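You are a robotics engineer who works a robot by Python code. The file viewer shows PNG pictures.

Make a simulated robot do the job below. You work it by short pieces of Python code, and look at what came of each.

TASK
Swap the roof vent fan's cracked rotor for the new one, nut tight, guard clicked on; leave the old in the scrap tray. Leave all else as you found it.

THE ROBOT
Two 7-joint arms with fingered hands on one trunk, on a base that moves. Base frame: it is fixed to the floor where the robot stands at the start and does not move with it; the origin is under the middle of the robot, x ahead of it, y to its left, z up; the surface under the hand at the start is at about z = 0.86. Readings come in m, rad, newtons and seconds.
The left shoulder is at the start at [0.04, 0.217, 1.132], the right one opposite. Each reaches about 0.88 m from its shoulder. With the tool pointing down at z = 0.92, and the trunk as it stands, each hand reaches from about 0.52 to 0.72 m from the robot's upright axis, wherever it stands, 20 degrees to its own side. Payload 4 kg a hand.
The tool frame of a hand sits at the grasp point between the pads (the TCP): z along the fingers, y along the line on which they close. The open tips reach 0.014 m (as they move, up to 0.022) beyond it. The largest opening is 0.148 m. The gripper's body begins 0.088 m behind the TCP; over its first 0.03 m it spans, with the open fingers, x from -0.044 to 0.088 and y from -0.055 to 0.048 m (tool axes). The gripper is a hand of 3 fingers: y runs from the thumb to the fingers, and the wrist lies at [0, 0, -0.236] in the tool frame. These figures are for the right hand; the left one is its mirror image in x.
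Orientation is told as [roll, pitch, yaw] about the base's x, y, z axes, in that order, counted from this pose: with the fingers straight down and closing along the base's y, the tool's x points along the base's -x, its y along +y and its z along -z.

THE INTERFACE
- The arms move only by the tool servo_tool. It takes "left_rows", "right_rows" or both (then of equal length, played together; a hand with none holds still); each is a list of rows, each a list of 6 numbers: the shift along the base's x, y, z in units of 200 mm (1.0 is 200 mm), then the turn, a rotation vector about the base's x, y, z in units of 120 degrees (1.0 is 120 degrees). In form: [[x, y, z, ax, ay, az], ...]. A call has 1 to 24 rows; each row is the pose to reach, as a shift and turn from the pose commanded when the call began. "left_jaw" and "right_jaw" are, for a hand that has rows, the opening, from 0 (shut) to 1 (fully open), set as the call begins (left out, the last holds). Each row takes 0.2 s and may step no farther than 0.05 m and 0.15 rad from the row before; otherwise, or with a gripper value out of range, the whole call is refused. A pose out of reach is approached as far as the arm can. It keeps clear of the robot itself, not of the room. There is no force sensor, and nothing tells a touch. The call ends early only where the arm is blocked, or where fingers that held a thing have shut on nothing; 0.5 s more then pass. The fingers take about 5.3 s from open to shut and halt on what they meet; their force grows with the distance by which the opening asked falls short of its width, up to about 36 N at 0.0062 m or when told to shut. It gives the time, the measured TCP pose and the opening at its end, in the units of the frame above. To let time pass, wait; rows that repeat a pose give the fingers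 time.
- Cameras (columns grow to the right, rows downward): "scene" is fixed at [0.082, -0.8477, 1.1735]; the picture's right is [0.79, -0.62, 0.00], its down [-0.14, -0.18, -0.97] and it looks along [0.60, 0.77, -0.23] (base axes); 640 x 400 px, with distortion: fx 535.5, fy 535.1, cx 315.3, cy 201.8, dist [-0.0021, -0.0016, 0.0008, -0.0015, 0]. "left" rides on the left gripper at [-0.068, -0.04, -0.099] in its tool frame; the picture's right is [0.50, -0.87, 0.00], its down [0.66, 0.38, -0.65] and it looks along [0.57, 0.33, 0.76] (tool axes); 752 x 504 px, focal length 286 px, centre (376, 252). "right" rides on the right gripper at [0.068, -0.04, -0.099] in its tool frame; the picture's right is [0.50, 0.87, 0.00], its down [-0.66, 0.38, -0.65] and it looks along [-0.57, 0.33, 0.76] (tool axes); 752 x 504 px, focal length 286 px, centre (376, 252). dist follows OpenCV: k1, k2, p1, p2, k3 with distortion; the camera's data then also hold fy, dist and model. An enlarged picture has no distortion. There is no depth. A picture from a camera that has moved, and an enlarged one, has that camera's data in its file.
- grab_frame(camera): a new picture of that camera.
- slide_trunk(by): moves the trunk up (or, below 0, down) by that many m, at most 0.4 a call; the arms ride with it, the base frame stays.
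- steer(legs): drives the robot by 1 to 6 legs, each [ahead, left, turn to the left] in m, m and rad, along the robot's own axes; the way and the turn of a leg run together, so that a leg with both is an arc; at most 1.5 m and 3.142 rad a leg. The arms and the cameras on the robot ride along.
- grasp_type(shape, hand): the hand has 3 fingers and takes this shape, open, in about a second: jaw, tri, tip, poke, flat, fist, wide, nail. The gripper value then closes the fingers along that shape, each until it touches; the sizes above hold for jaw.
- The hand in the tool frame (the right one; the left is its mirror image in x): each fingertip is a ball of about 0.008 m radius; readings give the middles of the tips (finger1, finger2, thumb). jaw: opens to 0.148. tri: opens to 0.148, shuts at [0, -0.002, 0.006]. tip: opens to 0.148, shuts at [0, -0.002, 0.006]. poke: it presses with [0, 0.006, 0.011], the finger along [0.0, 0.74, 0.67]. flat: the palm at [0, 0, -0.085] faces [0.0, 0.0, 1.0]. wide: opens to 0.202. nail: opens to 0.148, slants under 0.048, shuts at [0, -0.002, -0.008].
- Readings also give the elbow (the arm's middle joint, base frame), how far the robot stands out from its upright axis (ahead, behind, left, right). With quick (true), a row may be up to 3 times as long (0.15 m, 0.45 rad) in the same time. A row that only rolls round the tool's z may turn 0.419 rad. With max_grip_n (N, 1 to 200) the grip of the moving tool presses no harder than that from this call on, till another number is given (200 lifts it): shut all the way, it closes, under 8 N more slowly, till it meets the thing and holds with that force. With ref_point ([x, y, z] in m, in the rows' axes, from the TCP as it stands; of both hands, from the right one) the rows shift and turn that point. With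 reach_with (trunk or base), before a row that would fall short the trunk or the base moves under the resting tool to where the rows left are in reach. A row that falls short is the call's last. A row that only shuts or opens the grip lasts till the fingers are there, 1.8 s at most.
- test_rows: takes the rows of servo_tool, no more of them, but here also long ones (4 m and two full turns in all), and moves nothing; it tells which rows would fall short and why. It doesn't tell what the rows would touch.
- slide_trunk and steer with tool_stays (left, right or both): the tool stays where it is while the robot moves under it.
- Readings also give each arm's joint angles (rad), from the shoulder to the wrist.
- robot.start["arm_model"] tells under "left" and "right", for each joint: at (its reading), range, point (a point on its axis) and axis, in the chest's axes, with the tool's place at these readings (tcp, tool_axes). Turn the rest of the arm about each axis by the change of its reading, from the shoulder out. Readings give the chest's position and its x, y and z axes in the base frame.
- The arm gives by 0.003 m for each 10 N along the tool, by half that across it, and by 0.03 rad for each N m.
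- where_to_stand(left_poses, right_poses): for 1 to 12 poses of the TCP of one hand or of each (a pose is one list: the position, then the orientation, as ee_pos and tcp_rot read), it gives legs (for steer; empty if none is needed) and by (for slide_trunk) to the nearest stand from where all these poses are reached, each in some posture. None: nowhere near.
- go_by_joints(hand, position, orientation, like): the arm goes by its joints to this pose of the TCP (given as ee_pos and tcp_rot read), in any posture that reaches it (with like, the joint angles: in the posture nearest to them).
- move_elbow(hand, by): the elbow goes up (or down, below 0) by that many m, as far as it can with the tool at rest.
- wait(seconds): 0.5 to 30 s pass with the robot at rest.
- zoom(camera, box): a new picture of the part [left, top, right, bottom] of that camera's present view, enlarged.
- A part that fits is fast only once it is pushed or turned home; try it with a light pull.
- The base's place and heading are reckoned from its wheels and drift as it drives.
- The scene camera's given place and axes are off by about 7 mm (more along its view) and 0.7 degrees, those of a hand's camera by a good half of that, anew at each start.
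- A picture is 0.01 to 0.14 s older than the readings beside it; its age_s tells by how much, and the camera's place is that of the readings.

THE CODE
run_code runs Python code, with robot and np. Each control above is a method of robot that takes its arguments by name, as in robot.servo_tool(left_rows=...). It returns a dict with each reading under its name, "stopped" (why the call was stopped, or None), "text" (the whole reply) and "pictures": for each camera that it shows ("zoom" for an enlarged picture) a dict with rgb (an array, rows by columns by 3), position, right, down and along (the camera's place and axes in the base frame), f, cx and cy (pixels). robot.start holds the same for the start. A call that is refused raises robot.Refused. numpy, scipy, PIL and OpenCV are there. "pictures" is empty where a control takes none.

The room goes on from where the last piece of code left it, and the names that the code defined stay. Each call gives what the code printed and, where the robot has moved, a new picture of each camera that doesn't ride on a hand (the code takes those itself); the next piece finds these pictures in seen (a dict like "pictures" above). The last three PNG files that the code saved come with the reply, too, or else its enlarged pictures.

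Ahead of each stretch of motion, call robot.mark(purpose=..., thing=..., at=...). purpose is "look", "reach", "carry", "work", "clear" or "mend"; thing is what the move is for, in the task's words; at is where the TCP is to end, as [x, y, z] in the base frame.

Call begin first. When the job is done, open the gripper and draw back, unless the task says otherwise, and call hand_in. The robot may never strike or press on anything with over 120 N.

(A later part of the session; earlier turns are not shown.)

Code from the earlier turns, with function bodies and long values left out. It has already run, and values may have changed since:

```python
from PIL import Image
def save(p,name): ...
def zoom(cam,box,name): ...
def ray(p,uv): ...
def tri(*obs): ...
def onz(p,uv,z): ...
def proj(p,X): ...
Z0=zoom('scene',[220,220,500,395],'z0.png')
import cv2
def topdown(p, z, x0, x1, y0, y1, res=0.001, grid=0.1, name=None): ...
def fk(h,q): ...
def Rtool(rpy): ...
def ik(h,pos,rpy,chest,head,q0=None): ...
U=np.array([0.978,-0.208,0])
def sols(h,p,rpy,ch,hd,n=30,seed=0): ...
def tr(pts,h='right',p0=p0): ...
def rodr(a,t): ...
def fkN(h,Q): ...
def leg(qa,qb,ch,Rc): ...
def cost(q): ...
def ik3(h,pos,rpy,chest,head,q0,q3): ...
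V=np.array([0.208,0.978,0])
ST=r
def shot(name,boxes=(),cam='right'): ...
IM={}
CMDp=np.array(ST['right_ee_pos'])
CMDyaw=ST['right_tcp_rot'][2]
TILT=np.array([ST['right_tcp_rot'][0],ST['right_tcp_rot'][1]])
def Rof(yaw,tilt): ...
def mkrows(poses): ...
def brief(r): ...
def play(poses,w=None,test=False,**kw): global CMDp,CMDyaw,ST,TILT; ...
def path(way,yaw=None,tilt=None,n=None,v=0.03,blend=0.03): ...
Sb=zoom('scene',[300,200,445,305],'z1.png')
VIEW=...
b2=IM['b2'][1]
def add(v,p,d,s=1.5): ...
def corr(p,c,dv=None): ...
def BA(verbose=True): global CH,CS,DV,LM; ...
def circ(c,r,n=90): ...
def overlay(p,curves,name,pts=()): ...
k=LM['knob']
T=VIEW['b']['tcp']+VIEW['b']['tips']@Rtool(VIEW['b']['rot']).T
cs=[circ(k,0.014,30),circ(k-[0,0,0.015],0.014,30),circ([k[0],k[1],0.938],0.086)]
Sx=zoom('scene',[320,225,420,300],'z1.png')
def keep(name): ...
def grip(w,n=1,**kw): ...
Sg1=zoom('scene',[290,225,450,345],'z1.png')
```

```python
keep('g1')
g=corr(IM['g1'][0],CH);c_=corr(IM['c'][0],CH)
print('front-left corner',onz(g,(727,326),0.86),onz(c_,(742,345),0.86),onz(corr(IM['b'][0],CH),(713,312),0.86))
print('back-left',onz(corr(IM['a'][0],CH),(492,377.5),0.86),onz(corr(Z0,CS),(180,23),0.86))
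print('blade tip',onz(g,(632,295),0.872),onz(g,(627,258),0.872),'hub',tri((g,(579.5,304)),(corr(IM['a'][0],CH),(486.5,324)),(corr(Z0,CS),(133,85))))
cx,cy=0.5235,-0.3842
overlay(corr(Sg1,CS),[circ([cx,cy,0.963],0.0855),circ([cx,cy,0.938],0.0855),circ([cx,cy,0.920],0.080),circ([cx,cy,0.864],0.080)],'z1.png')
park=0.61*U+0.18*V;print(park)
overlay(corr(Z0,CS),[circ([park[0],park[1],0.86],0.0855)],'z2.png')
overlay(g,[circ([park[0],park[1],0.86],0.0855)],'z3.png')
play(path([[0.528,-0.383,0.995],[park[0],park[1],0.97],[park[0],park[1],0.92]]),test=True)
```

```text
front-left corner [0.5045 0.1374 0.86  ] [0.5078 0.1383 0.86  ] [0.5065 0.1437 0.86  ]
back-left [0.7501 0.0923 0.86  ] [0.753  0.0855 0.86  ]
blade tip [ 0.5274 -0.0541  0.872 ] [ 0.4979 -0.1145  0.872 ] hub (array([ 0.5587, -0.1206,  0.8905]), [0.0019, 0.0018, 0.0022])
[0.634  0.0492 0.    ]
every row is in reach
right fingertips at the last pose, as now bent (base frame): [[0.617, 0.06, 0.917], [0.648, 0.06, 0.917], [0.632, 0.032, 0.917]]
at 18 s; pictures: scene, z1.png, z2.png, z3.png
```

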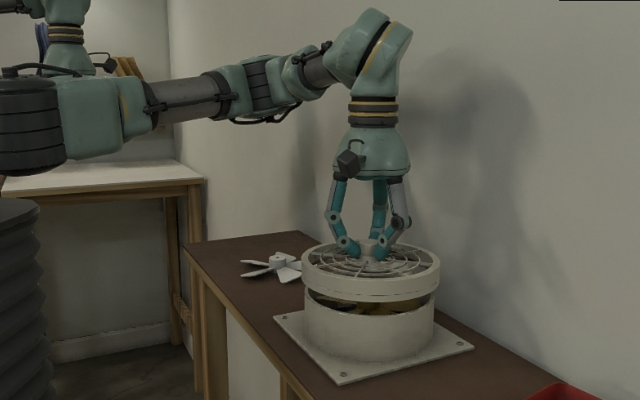

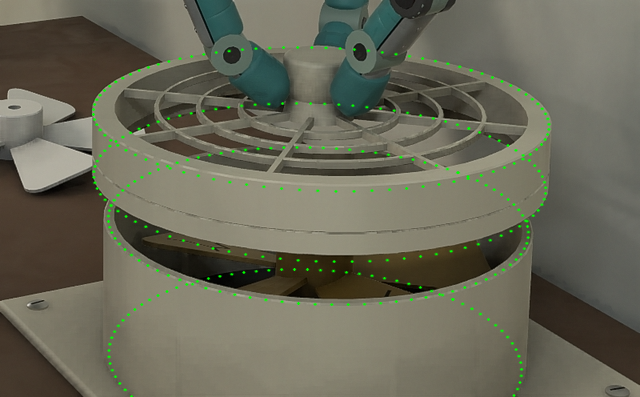

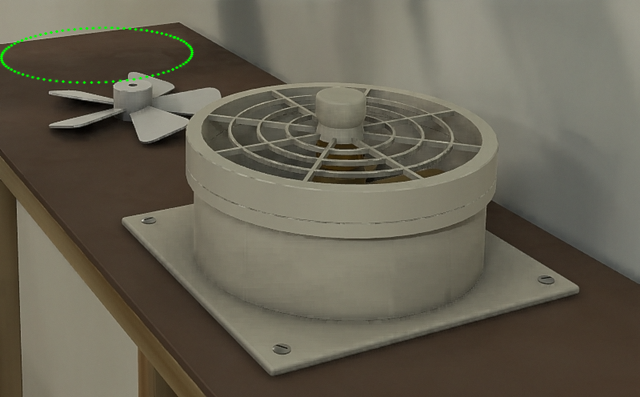

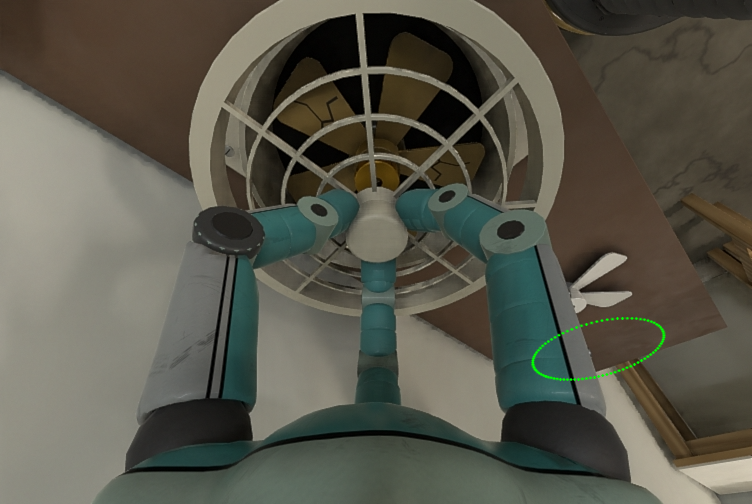

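```python
park=np.array([0.621,0.037])
robot.mark(purpose='carry',thing='guard',at=[0.621,0.037,0.902])
r=play(path([[0.526,-0.3847,1.0],[0.57,-0.19,0.995],[park[0]+0.002,park[1],0.965],[park[0]+0.002,park[1],0.912]],n=22))
Sx=zoom('scene',[190,200,330,290],'z1.png')
o=shot('d');keep('d')
```

```text
t 24.0 stopped None | cmd [0.623 0.037 0.912] 0.0 | pos [0.6204, 0.0369, 0.9126] rot [-0.003, -0.003, 0.002] zaxis [ 0.003 -0.003] w 0.0242
   q [1.899, -0.236, 1.979, 1.672, 0.855, 1.449, 0.674] elbow [0.3698, 0.1303, 1.2376] tips [[0.0145, 0.0106, 0.0049], [-0.0157, 0.0095, 0.0047], [-0.0004, -0.0178, 0.0054]] base [-0.0056, -0.0551, 0.845] chest [-0.0034, -0.0487, 1.1307]
   NOTE ["right joints allow a turn about the tool's z of: [0.0, -4.189]"]
at 24 s; pictures: scene, z1.png, d_0.png
```

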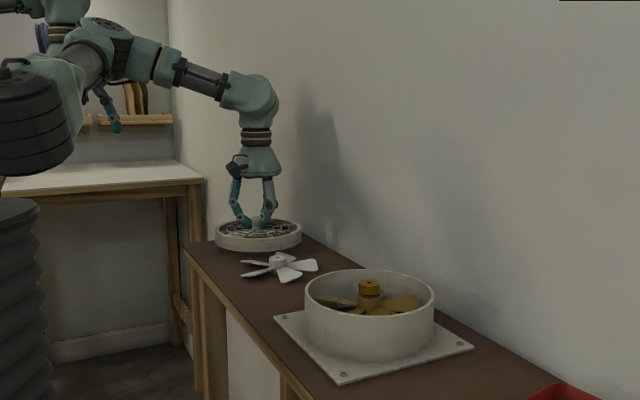

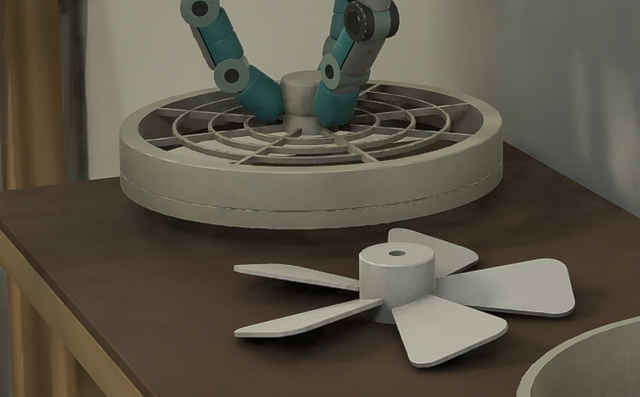

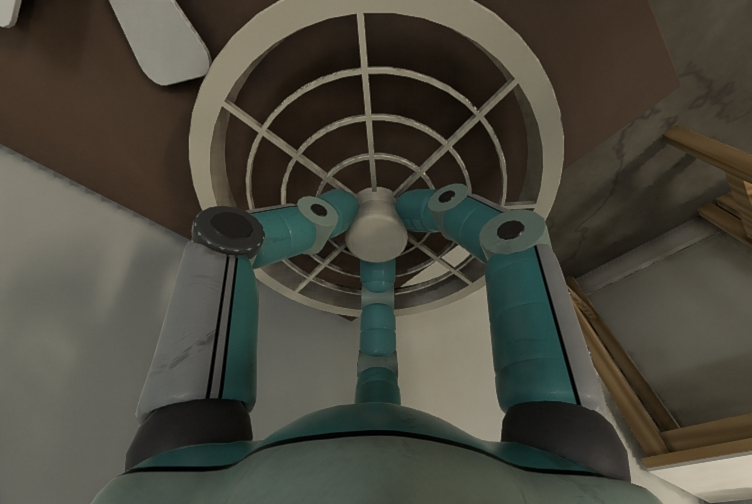

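```python
d0=IM['d'][0]
add('d',d0,dict(tfc=(679.5,85),tcor=(352,321)),1.2)
add('g1',IM['g1'][0],dict(tfc=(727,326),rotor=(579.5,304),scR=(229,152)),1.0)
add('c',IM['c'][0],dict(tfc=(742,345),cL=(574,143),knob=(377,234.5),s7=(227,100),s1=(513,80),s3=(472,284),s5=(296,288)),1.0)
BA()
dc=corr(d0,CH,DV['d'])
for uv in [(211,60),(203,75),(165,84)]:
    for z in (0.865,0.88):
        X=onz(dc,uv,z);print(uv,X,np.linalg.norm(X[:2]-VIEW['d']['tcp'][:2]))
Sn=zoom('scene',[335,268,405,318],'z1.png');Sn2=zoom('scene',[295,255,445,365],'z2.png')
Sx=zoom('scene',[0,0,220,150],'z3.png')
print(ST['left_ee_pos'],ST['left_tcp_rot'],ST['left_fingertips'])
```

```text
hand [-0.0009  0.0038 -0.0032 -0.0019 -0.0037 -0.0003] sd [0.0006 0.0007 0.0012 0.0032 0.0026 0.0036]
scene [-0.0026  0.0047 -0.0071  0.0206 -0.0065 -0.0034]
  cL [ 0.4504 -0.2738  0.8643]
  cN [ 0.4131 -0.4578  0.8626]
  cR [ 0.5973 -0.4951  0.8632]
  knob [ 0.5232 -0.3845  0.9571]
  rotor [ 0.5579 -0.1224  0.8912]
  s1 [ 0.4481 -0.3694  0.9364]
  s2 [ 0.4813 -0.3191  0.937 ]
  s3 [ 0.5387 -0.3086  0.9375]
  s4 [ 0.5878 -0.342   0.9379]
  s5 [ 0.5993 -0.3997  0.9367]
  s6 [ 0.5676 -0.449   0.9354]
  s7 [ 0.5077 -0.4596  0.938 ]
  scL [ 0.4584 -0.289   0.8678]
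  scN [ 0.4274 -0.4478  0.8646]
  scR [ 0.589  -0.4805  0.8643]
  tcor [0.752  0.0864 0.8617]
  tfc [0.506  0.138  0.8597]
rms 0.7199324089018435 [('a', 's7', [-0.3, 2.1]), ('S', 'tfc', [2.2, 1.0]), ('c', 'knob', [-0.4, 2.1])]
(211, 60) [ 0.6063 -0.0573  0.865 ] 0.0952627252509807
(211, 60) [ 0.6011 -0.0519  0.88  ] 0.09089435678019232
(203, 75) [ 0.6142 -0.0595  0.865 ] 0.09660339235737016
(203, 75) [ 0.6082 -0.0539  0.88  ] 0.09160460554219853
(165, 84) [ 0.6269 -0.0743  0.865 ] 0.11140165820145398
(165, 84) [ 0.6196 -0.0672  0.88  ] 0.10412788285176676
[0.3413, 0.2355, 1.0991] [-0.001, 0.003, 0.843] [[-0.0714, 0.0413, 0.0059], [0.0706, 0.0414, 0.0066], [0.0002, -0.0816, 0.0053]]
at 24 s; pictures: z1.png, z2.png, z3.png
```

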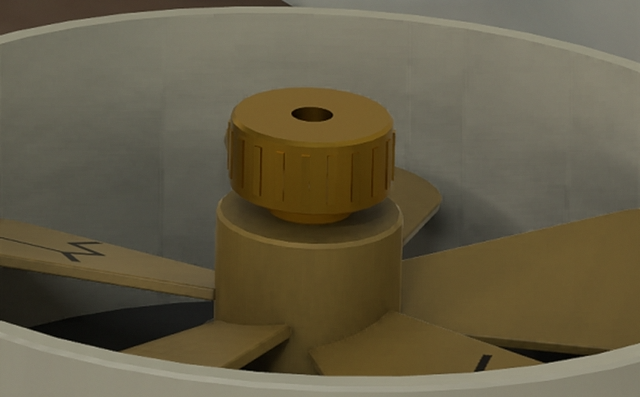

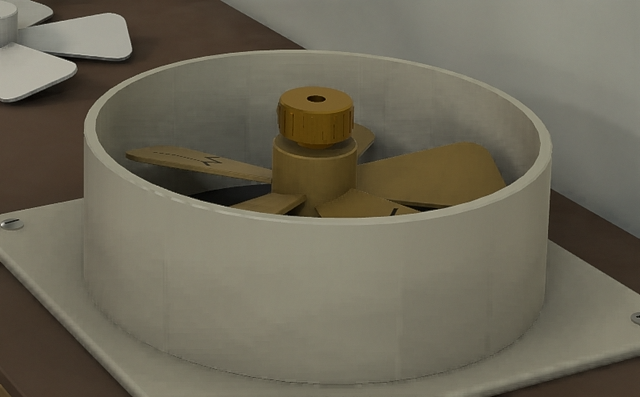

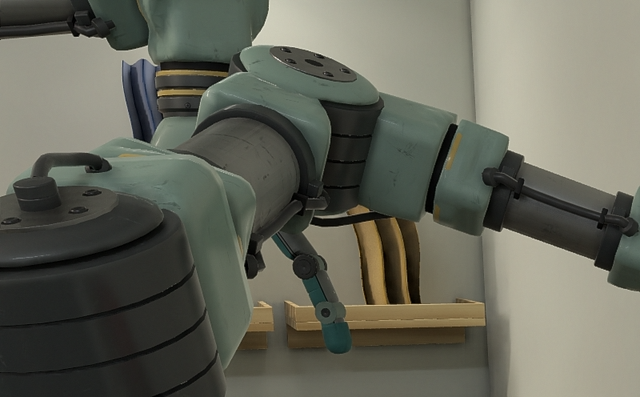

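```python
robot.mark(purpose='carry',thing='guard',at=[0.621,0.039,0.902])
ps=path([[0.6235,0.039,0.901]],n=6)
fr=np.cumsum([.4,.8,1,1,.8,.4])/4.4
lrows=[[float(-0.06*u/0.2),float(0.10*u/0.2),0,0,0,0] for u in fr]
print(robot.test_rows(left_rows=lrows,right_rows=mkrows(ps))['text'])
r=play(ps,left_rows=lrows)
Sx=zoom('scene',[190,200,330,290],'z1.png')
o=shot('e');keep('e');print(r['left_ee_pos'])
```

```text
every row is in reach
left fingertips at the last pose, as now bent (base frame): [[0.296, 0.416, 1.094], [0.202, 0.31, 1.094], [0.341, 0.281, 1.094]]
right fingertips at the last pose, as now bent (base frame): [[0.607, 0.049, 0.898], [0.638, 0.049, 0.898], [0.622, 0.021, 0.898]]
t 26.5 stopped None | cmd [0.6235 0.039  0.901 ] 0.0 | pos [0.6213, 0.0411, 0.9043] rot [-0.003, -0.003, 0.002] zaxis [ 0.003 -0.003] w 0.0242
   q [1.878, -0.236, 1.983, 1.665, 0.876, 1.442, 0.679] elbow [0.3691, 0.128, 1.2297] tips [[0.0149, 0.0084, 0.0047], [-0.0158, 0.0096, 0.0057], [-0.0004, -0.0178, 0.0054]] base [-0.0056, -0.0551, 0.845] chest [-0.0037, -0.0484, 1.1307]
   NOTE ["left joints allow a turn about the tool's z of: [1.92, -4.538]", "right joints allow a turn about the tool's z of: [3.142, -4.189]"]
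[0.279, 0.3358, 1.1002]
at 26 s; pictures: scene, z1.png, e_0.png
```

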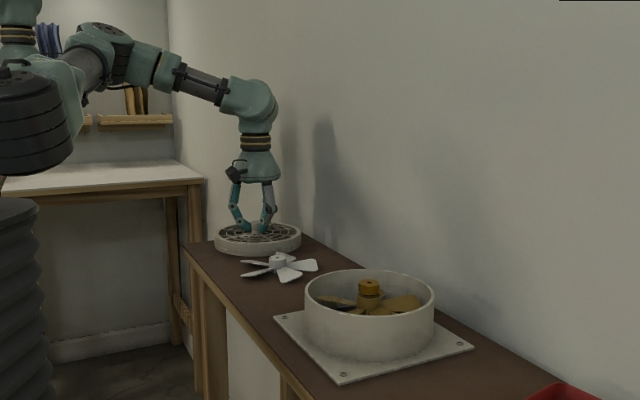

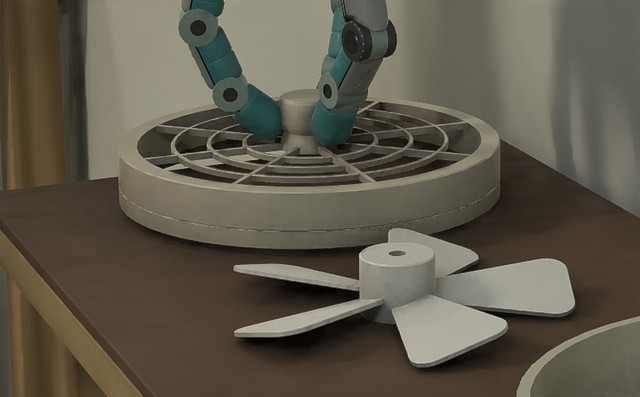

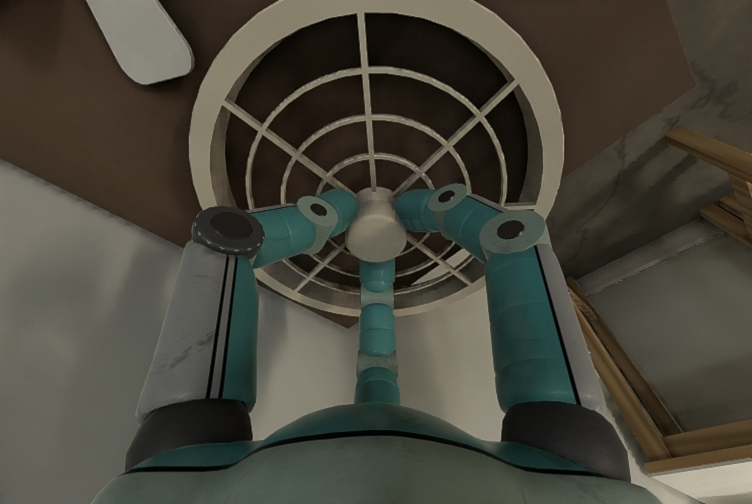

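```python
PARK=dict(cmd=CMDp.copy(),st=ST)
AX=np.array([0.5234,-0.3843])
def onaxis(p,uv,ax=None):
    ax=AX if ax is None else ax
    o,d=ray(p,uv);t=(ax-o[:2])@d[:2]/(d[:2]@d[:2]);return o+t*d
sn=corr(Sn,CS)
top=onaxis(sn,(312,114));sc=((top-sn['position'])@sn['along'])/sn['f']
print('nut top',top,'dia',166*sc,'nut bottom',onaxis(sn,(311,183)),'hub top',onaxis(sn,(310,211)),'hub dia',186*sc,'bore',42*sc)
robot.mark(purpose='clear',thing='guard',at=[0.621,0.039,0.94])
r=grip(0.045)
r=play(path([CMDp+[0,0,0.035]],yaw=-0.2,n=3))
robot.mark(purpose='reach',thing='nut',at=[0.5234,-0.3843,0.975])
ps=path([[0.60,-0.06,0.985],[0.526,-0.3847,0.985],[0.526,-0.3847,0.972]],yaw=-3.1,n=22)
play(ps,test=True)
r=play(ps)
o=shot('f',[[286,110,466,290]]);keep('f');Sf=zoom('scene',[320,225,420,315],'z1.png')
```

```text
nut top [ 0.5237 -0.3846  0.9302] dia 0.02662637265251664 nut bottom [ 0.5238 -0.3847  0.9185] hub top [ 0.5237 -0.3846  0.9137] hub dia 0.029834369357639126 bore 0.006736793080757222
t 27.8 stopped None | cmd [0.6235 0.039  0.901 ] 0.0 | pos [0.621, 0.0416, 0.9038] rot [-0.003, -0.003, 0.002] zaxis [ 0.003 -0.003] w 0.046
   q [1.876, -0.237, 1.983, 1.663, 0.878, 1.442, 0.679] elbow [0.3691, 0.128, 1.2297] tips [[0.0253, 0.0146, 0.0062], [-0.0266, 0.0142, 0.0062], [-0.0003, -0.0305, 0.0046]] base [-0.0056, -0.0551, 0.845] chest [-0.0038, -0.0484, 1.1307]
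   NOTE ["right joints allow a turn about the tool's z of: [3.142, -4.189]"]
t 28.9 stopped None | cmd [0.6235 0.039  0.936 ] -0.2 | pos [0.6217, 0.0402, 0.9375] rot [-0.003, 0.0, -0.197] zaxis [-0.0006 -0.0029] w 0.0434
   q [1.908, -0.25, 1.913, 1.655, 0.803, 1.546, 0.85] elbow [0.3611, 0.1312, 1.242] tips [[0.0253, 0.0146, 0.0062], [-0.0266, 0.0142, 0.0062], [0.0001, -0.0301, 0.0061]] base [-0.0056, -0.0551, 0.845] chest [-0.0039, -0.0484, 1.1307]
   NOTE ["right joints allow a turn about the tool's z of: [2.967, -4.538]"]
every row is in reach
right fingertips at the last pose, as now bent (base frame): [[0.551, -0.398, 0.968], [0.499, -0.4, 0.968], [0.523, -0.354, 0.968]]
t 33.9 stopped None | cmd [ 0.526  -0.3847  0.972 ] -3.1 | pos [0.5238, -0.3839, 0.9749] rot [-0.002, -0.002, -3.101] zaxis [-0.0021  0.0019] w 0.0434
   q [1.744, 0.588, 1.335, 1.967, 0.714, 2.016, 2.262] elbow [0.5362, -0.1093, 1.1878] tips [[0.0253, 0.0146, 0.0062], [-0.0266, 0.0142, 0.0062], [0.0001, -0.0301, 0.0061]] base [-0.0056, -0.0551, 0.845] chest [-0.0039, -0.05, 1.1313]
   NOTE ["right joints allow a turn about the tool's z of: [1.396, -6.283]"]
at 34 s; pictures: scene, f_0.png, f_1.png, z1.png
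```

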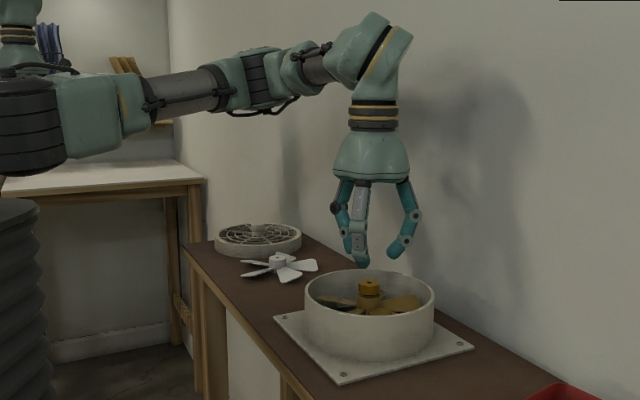

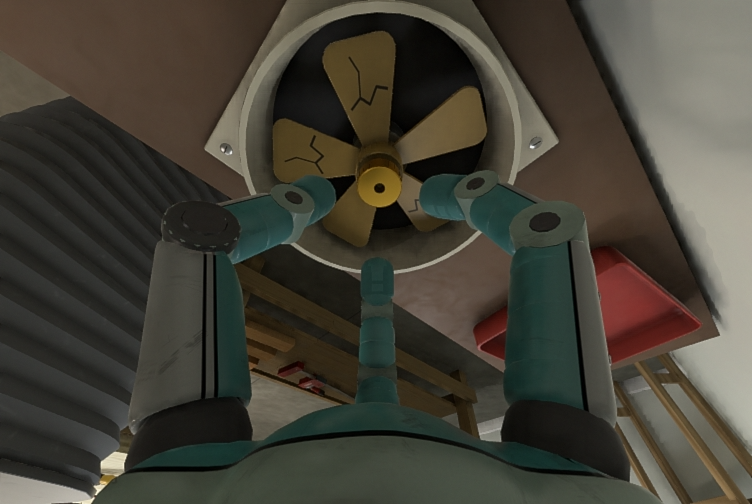

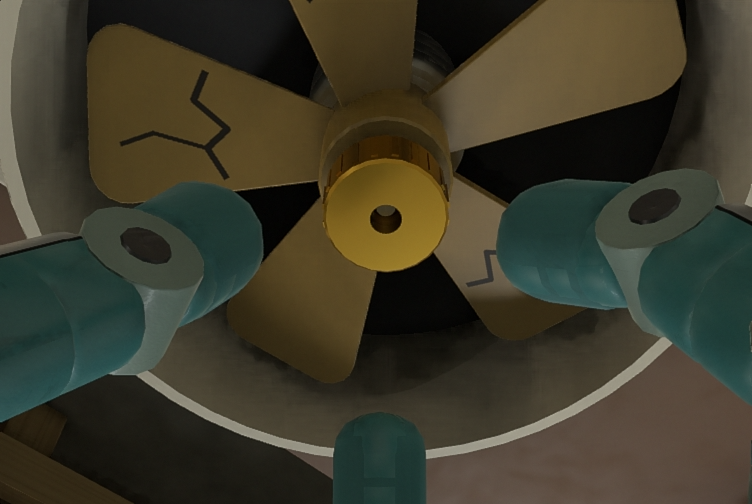

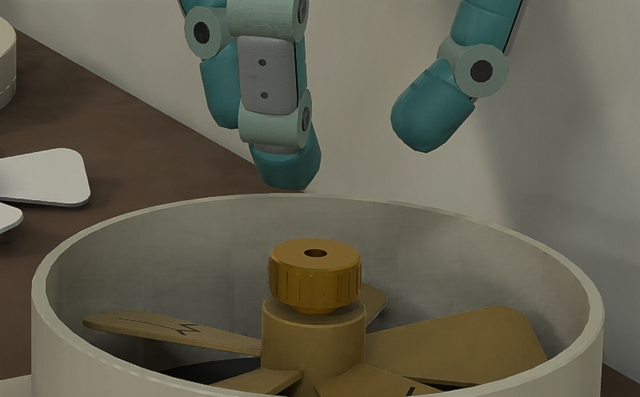

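```python
add('f',IM['f'][0],dict(scL=(226,149),scR=(535,143),cL=(205,148),cR=(558,140)),0.8)
add('f',IM['f'][1],dict(nut=(386,218)),2);add('g1',IM['g1'][1],dict(nut=(380,165)),2.5);add('S',Sn,dict(nut=(312,114)),3)
add('e',IM['e'][0],dict(tfc=(695.5,85),tcor=(350,328)),1.2)
add('S',Sf,{('f',0):(421,121)},4)
BA()
fc=corr(IM['f'][0],CH,DV['f']);ac=corr(IM['a'][0],CH,DV['a'])
topdown(fc,0.86,0.3,0.7,-0.95,-0.3,name='t1.png');topdown(ac,0.86,0.3,0.7,-0.95,-0.3,name='t2.png')
o=shot('f2',[[350,155,410,215]])
topdown(fc,0.885,0.3,0.7,-0.95,-0.3,name='t1.png');topdown(ac,0.885,0.3,0.7,-0.95,-0.3,name='t2.png');
```

```text
hand [-0.0009  0.0037 -0.0041 -0.0022 -0.0041 -0.0019] sd [0.0005 0.0006 0.0009 0.0028 0.0019 0.0025]
scene [-0.0023  0.0054 -0.0067  0.0215 -0.0074 -0.006 ]
  cL [ 0.4501 -0.2743  0.8644]
  cN [ 0.4129 -0.4584  0.8631]
  cR [ 0.5972 -0.4952  0.8637]
  knob [ 0.523  -0.3847  0.9574]
  nut [ 0.5235 -0.3849  0.9306]
  rotor [ 0.557  -0.1231  0.8916]
  s1 [ 0.4477 -0.3697  0.9366]
  s2 [ 0.4809 -0.3192  0.9371]
  s3 [ 0.5384 -0.3086  0.9377]
  s4 [ 0.5875 -0.3421  0.9383]
  s5 [ 0.5989 -0.3999  0.9373]
  s6 [ 0.5674 -0.4492  0.9359]
  s7 [ 0.5074 -0.4599  0.9384]
  scL [ 0.4587 -0.2886  0.8666]
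  scN [ 0.4272 -0.4483  0.865 ]
  scR [ 0.5871 -0.4809  0.8661]
  tcor [0.7522 0.0872 0.862 ]
  tfc [0.5053 0.1391 0.8592]
rms 0.7137248511194983 [('a', 's7', [-0.2, 2.2]), ('b', 'scL', [-2.2, 0.8]), ('c', 'knob', [-0.3, 2.0])]
at 34 s; pictures: f2_1.png, t1.png, t2.png
```

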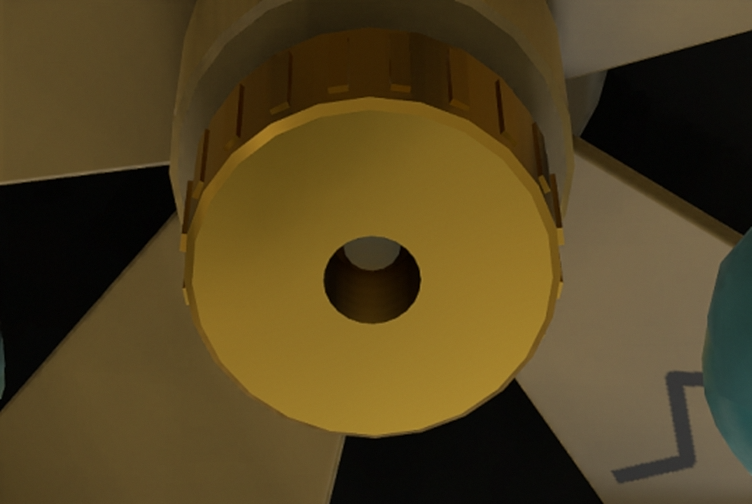

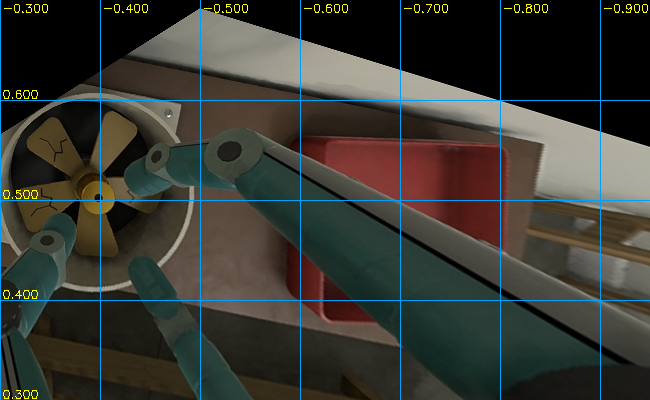

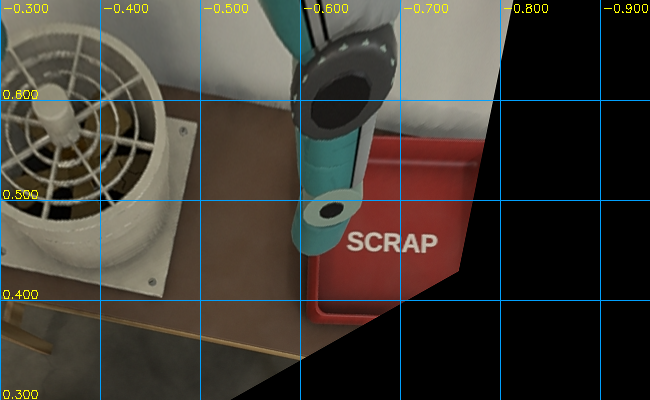

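```python
AX=np.array([0.5235,-0.3847]);AC=np.array([0.526,-0.3849])
robot.mark(purpose='reach',thing='nut',at=[0.5235,-0.3847,0.9305])
r=play(path([[*AC,0.928]],yaw=-3.7,n=7),w=0.038)
r=grip(0)
NB=[340,270,400,308]
N0=zoom('scene',NB,'z1.png');o=shot('n0',[[316,150,436,270]]);keep('n0')
robot.mark(purpose='work',thing='nut',at=[0.5235,-0.3847,0.931])
r=play(path([CMDp+[0,0,0]],yaw=-2.7,n=6))
N1=zoom('scene',NB,'z2.png');o=shot('n1',[[316,150,436,270]]);keep('n1')
def side(ps,name): Image.fromarray(np.hstack([np.asarray(p['rgb']).astype(np.uint8) for p in ps])).save(name)
side([N0,N1],'s1.png');side([IM['n0'][1],IM['n1'][1]],'s2.png');side([IM['n0'][0],IM['n1'][0]],'s3.png')
```

```text
t 35.8 stopped None | cmd [ 0.526  -0.3849  0.928 ] -3.7 | pos [0.5241, -0.3831, 0.9298] rot [-0.001, -0.005, 2.589] zaxis [-0.0037  0.0035] w 0.0388
   q [1.497, 0.609, 1.435, 1.993, 0.775, 2.199, 2.73] elbow [0.5431, -0.1094, 1.1145] tips [[0.0236, 0.0131, 0.0065], [-0.023, 0.0124, 0.006], [-0.0003, -0.0264, 0.006]] base [-0.0056, -0.0551, 0.845] chest [-0.0026, -0.0498, 1.1309]
   NOTE ["right joints allow a turn about the tool's z of: [0.698, -6.283]"]
t 37.7 stopped None | cmd [ 0.526  -0.3849  0.928 ] -3.7 | pos [0.5249, -0.3835, 0.9311] rot [-0.001, -0.005, 2.589] zaxis [-0.0037  0.0035] w 0.0221
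   q [1.494, 0.609, 1.436, 1.995, 0.778, 2.199, 2.73] elbow [0.5397, -0.1119, 1.1161] tips [[0.0162, 0.0073, 0.005], [-0.0152, 0.0081, 0.0054], [-0.0003, -0.0149, 0.0043]] base [-0.0056, -0.0551, 0.845] chest [-0.0024, -0.0498, 1.1309]
   NOTE ["right joints allow a turn about the tool's z of: [0.698, -6.283]"]
t 39.6 stopped None | cmd [ 0.526  -0.3849  0.928 ] -2.7 | pos [0.5235, -0.381, 0.9268] rot [-0.008, 0.003, -2.706] zaxis [-0.0007  0.0085] w 0.0198
   q [1.71, 0.592, 1.489, 1.995, 0.869, 1.866, 1.934] elbow [0.5366, -0.108, 1.1758] tips [[0.0039, 0.0188, 0.0027], [-0.0137, -0.0091, 0.0008], [0.0008, -0.0134, 0.0025]] base [-0.0057, -0.055, 0.845] chest [-0.0033, -0.05, 1.1314]
   NOTE ["right joints allow a turn about the tool's z of: [1.745, -6.283]"]
at 40 s; pictures: scene, s1.png, s2.png, s3.png
```

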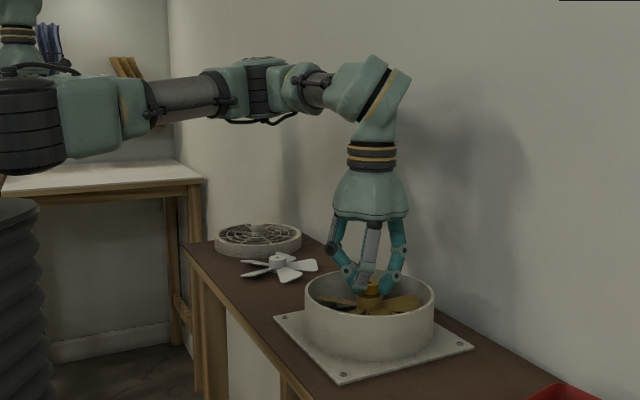

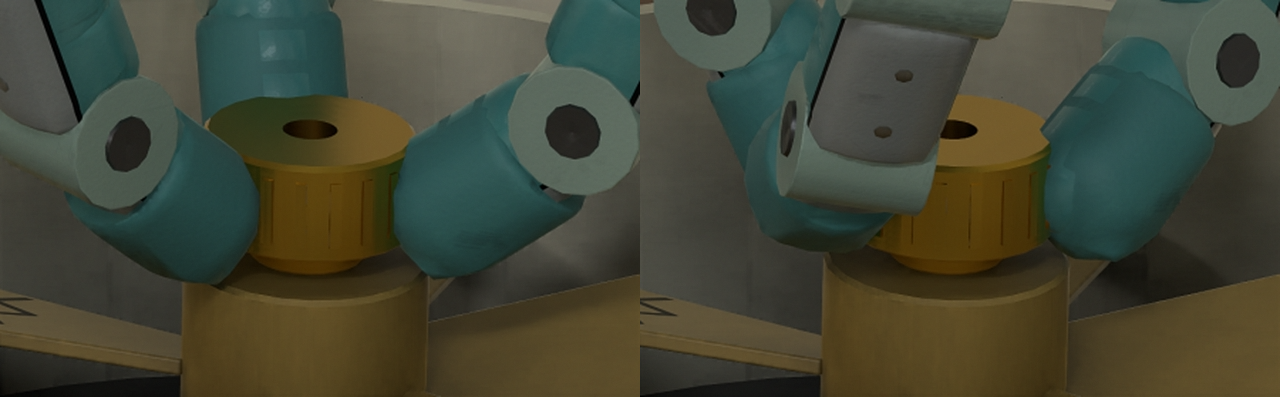

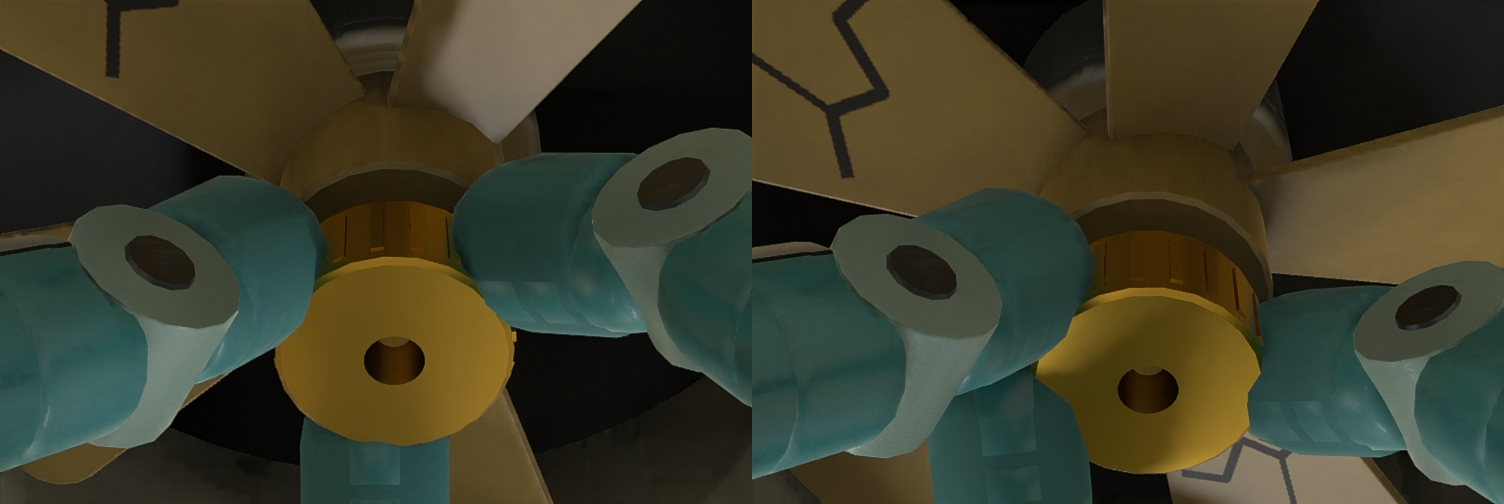

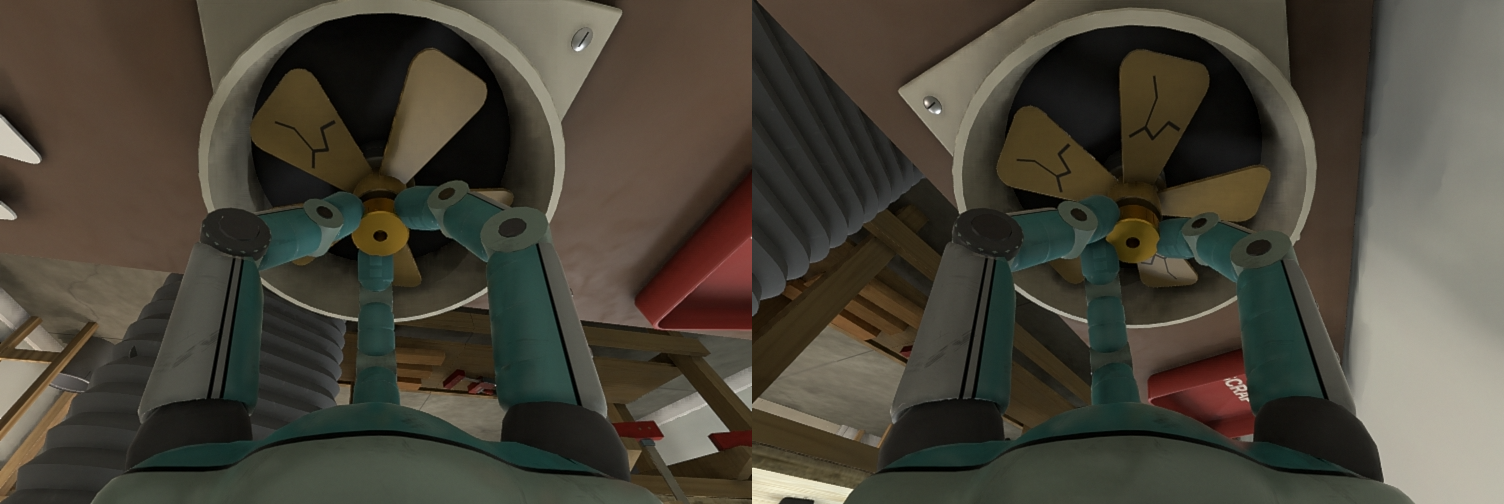

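```python
def unwrap(p,r=0.0132,z0=0.912,z1=0.940,a0=-200,a1=-65,ax=None):
    ax=AX if ax is None else ax
    A,Z=np.meshgrid(np.radians(np.arange(a0,a1,0.125)),np.arange(z1,z0,-0.00015))
    W=np.stack([ax[0]+r*np.cos(A),ax[1]+r*np.sin(A),Z],-1);uv=proj(p,W).astype(np.float32)
    im=cv2.remap(np.asarray(p['rgb']).astype(np.uint8),uv[...,0],uv[...,1],cv2.INTER_CUBIC)
    return np.clip(im.astype(float)*2,0,255).astype(np.uint8)
Image.fromarray(np.vstack([unwrap(corr(p,CS)) for p in (Sn,N0,N1)])).save('s1.png')
print(ST['text'])
```

```text
time: 39.6
left_ee_pos: [0.2795, 0.3362, 1.1004]
left_tcp_rot: [-0.001, 0.003, 0.843]
left_grip_width: 0.148
left_shape: jaw
left_fingertips: [[-0.0714, 0.0413, 0.0059], [0.0706, 0.0414, 0.0066], [0.0002, -0.0816, 0.0053]]
left_joint angles: [2.054, 0.298, -1.634, 1.52, -1.81, 2.061, -1.033]
left_elbow: [0.0105, 0.4127, 1.2978]
right_ee_pos: [0.5235, -0.381, 0.9268]
right_tcp_rot: [-0.008, 0.003, -2.706]
right_grip_width: 0.0198
right_shape: jaw
right_fingertips: [[0.0039, 0.0188, 0.0027], [-0.0137, -0.0091, 0.0008], [0.0008, -0.0134, 0.0025]]
right_joint angles: [1.71, 0.592, 1.489, 1.995, 0.869, 1.866, 1.934]
right_elbow: [0.5366, -0.108, 1.1758]
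right joints allow a turn about the tool's z of: [1.745, -6.283]
trunk travel left (down, up): [-0.302, 0.204]
robot x, y, heading: [-0.0057, -0.055, 0.845]
stands out: [0.576, 0.276, 0.358, 0.675]
chest position: [-0.0033, -0.05, 1.1314]
chest axes: [[0.6667, 0.7453, -0.005], [-0.7453, 0.6667, 0.0014], [0.0044, 0.0027, 1.0]]
at 40 s; pictures: s1.png
```

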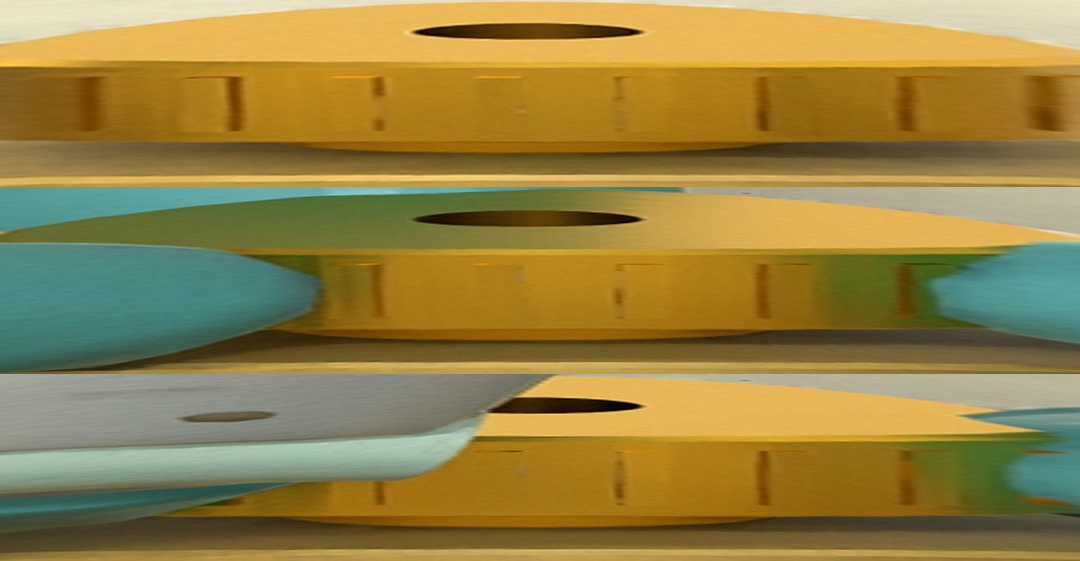

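```python
o=shot('n1b',[[345,205,415,275]])
def polar(p,hole,z=0.9305,r0=0.010,r1=0.0145):
    c=onz(p,hole,z)
    A,R_=np.meshgrid(np.radians(np.arange(-180,180,0.25)),np.arange(r1,r0,-0.00002))
    W=np.stack([c[0]+R_*np.cos(A),c[1]+R_*np.sin(A),0*A+z],-1);uv=proj(p,W).astype(np.float32)
    print(c)
    return np.clip(cv2.remap(np.asarray(p['rgb']).astype(np.uint8),uv[...,0],uv[...,1],cv2.INTER_CUBIC)*1.6,0,255).astype(np.uint8)
Image.fromarray(np.vstack([polar(corr(IM['f2'][1],CH),(372,280)),polar(corr(IM['n0'][1],CH),(394.5,361)),polar(corr(IM['n1'][1],CH),(396,389.5))])).save('s1.png')
```

```text
[ 0.5233 -0.3848  0.9305]
[ 0.5249 -0.3831  0.9305]
[ 0.5237 -0.386   0.9305]
at 40 s; pictures: n1b_0.png, n1b_1.png, s1.png
```

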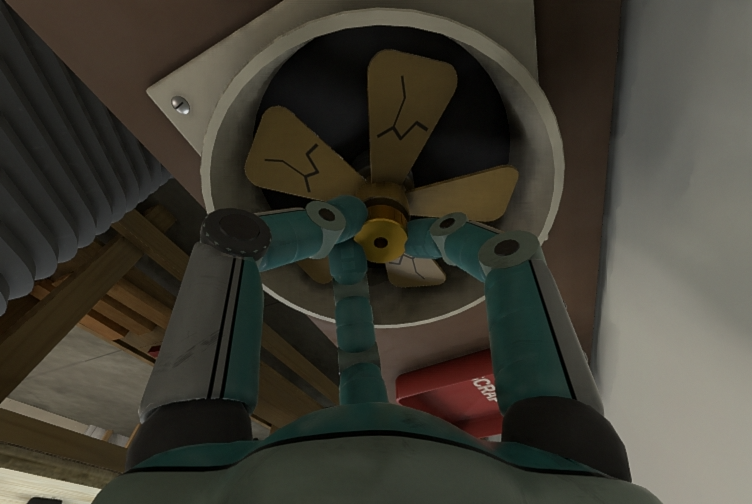

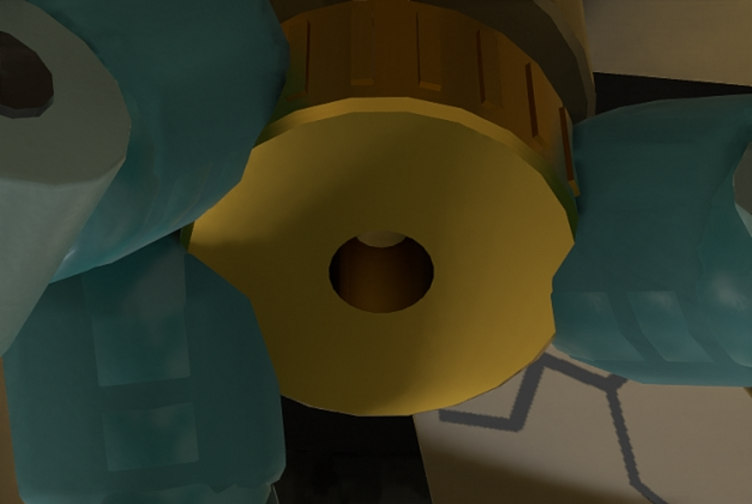

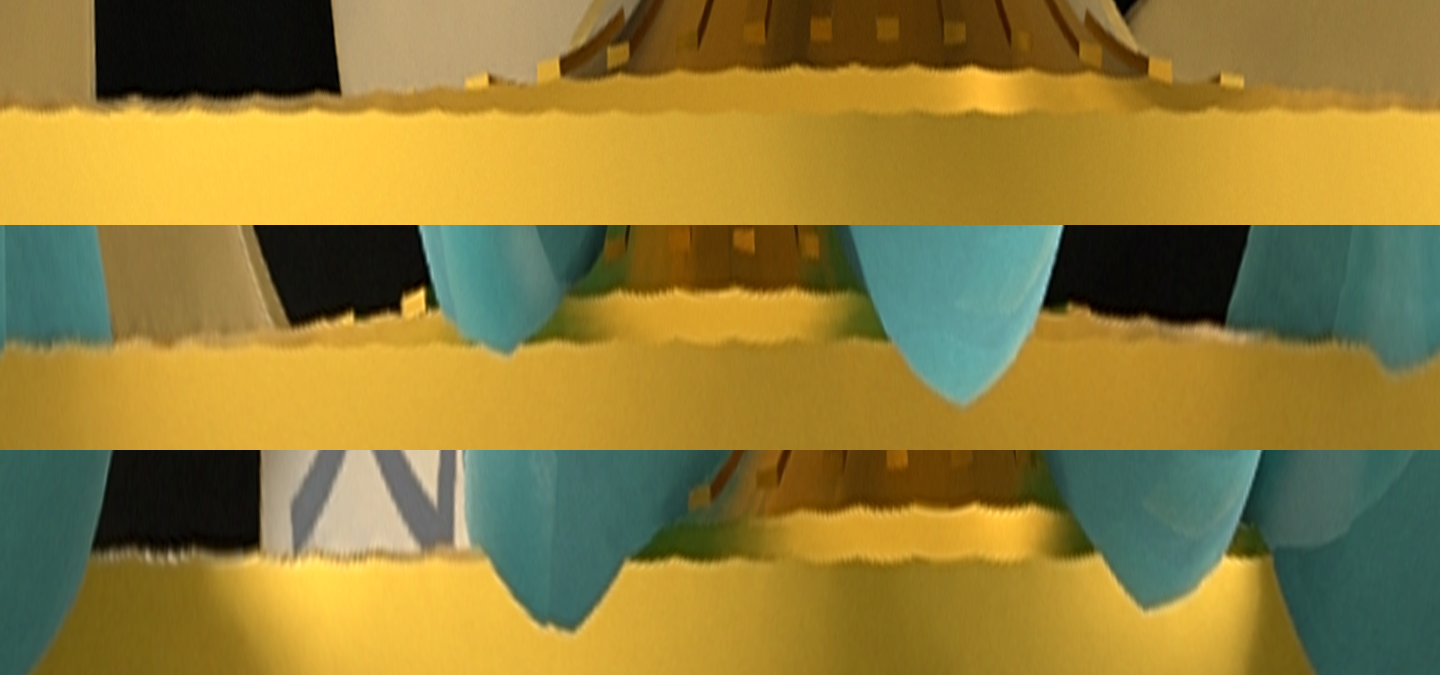

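```python
def tipsinfo(r=None):
    ft=np.array((r or ST)['right_fingertips']);print('   tip angles',np.degrees(np.arctan2(ft[:,1],ft[:,0])).round(0),'radii',np.hypot(ft[:,0],ft[:,1]))
robot.mark(purpose='mend',thing='nut',at=[0.5235,-0.3847,0.9305])
AC=np.array([0.5258,-0.3854])
r=play([(np.r_[AC,0.928],CMDyaw,TILT)]*3,w=0.034);tipsinfo()
o=shot('n2',[[316,150,436,270]]);keep('n2')
r=grip(0);tipsinfo()
N2=zoom('scene',NB,'z1.png');o=shot('n3',[[316,150,436,270]])
robot.mark(purpose='work',thing='nut',at=[0.5235,-0.3847,0.9305])
r=play(path([CMDp],yaw=-3.1,n=6));tipsinfo()
N3=zoom('scene',NB,'z2.png');o=shot('n4',[[316,150,436,270]])
side([N2,N3],'s1.png');side([IM['n3'][1],IM['n4'][1]],'s2.png')
Image.fromarray(np.vstack([unwrap(corr(p,CS)) for p in (Sn,N2,N3)])).save('s3.png')
```

```text
t 41.1 stopped None | cmd [ 0.5258 -0.3854  0.928 ] -2.7 | pos [0.5241, -0.3852, 0.9286] rot [-0.005, -0.006, -2.698] zaxis [-0.0076  0.0019] w 0.0349
   q [1.71, 0.592, 1.48, 1.99, 0.862, 1.862, 1.934] elbow [0.5366, -0.108, 1.1758] tips [[0.0216, 0.0133, 0.0053], [-0.0215, 0.0118, 0.0054], [-0.0003, -0.0247, 0.0049]] base [-0.0056, -0.0551, 0.845] chest [-0.0036, -0.0499, 1.1311]
   NOTE ["right joints allow a turn about the tool's z of: [1.745, -6.283]"]
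   tip angles [ 32. 151. -91.] radii [0.0254 0.0245 0.0247]
t 42.6 stopped None | cmd [ 0.5258 -0.3854  0.928 ] -2.7 | pos [0.5216, -0.385, 0.9282] rot [-0.005, -0.006, -2.696] zaxis [-0.0076  0.0019] w 0.0213
   q [1.709, 0.592, 1.484, 1.993, 0.866, 1.861, 1.93] elbow [0.5389, -0.1079, 1.1735] tips [[0.0158, 0.0094, 0.0053], [-0.0123, 0.0084, 0.005], [0.0008, -0.016, 0.005]] base [-0.0056, -0.0551, 0.845] chest [-0.0037, -0.0499, 1.1311]
   NOTE ["right joints allow a turn about the tool's z of: [1.745, -6.283]"]
   tip angles [ 31. 146. -87.] radii [0.0184 0.0149 0.016 ]
t 44.5 stopped None | cmd [ 0.5258 -0.3854  0.928 ] -3.1 | pos [0.5218, -0.3848, 0.9281] rot [-0.003, -0.006, -3.09] zaxis [-0.0061  0.0027] w 0.0211
   q [1.62, 0.6, 1.464, 1.997, 0.841, 1.995, 2.243] elbow [0.5407, -0.1088, 1.1464] tips [[0.0169, 0.0043, 0.005], [-0.0098, 0.0124, 0.0049], [0.0008, -0.016, 0.005]] base [-0.0056, -0.0551, 0.845] chest [-0.0034, -0.0498, 1.1311]
   NOTE ["right joints allow a turn about the tool's z of: [1.222, -6.283]"]
   tip angles [ 14. 128. -87.] radii [0.0174 0.0158 0.016 ]
at 44 s; pictures: scene, s1.png, s2.png, s3.png
```

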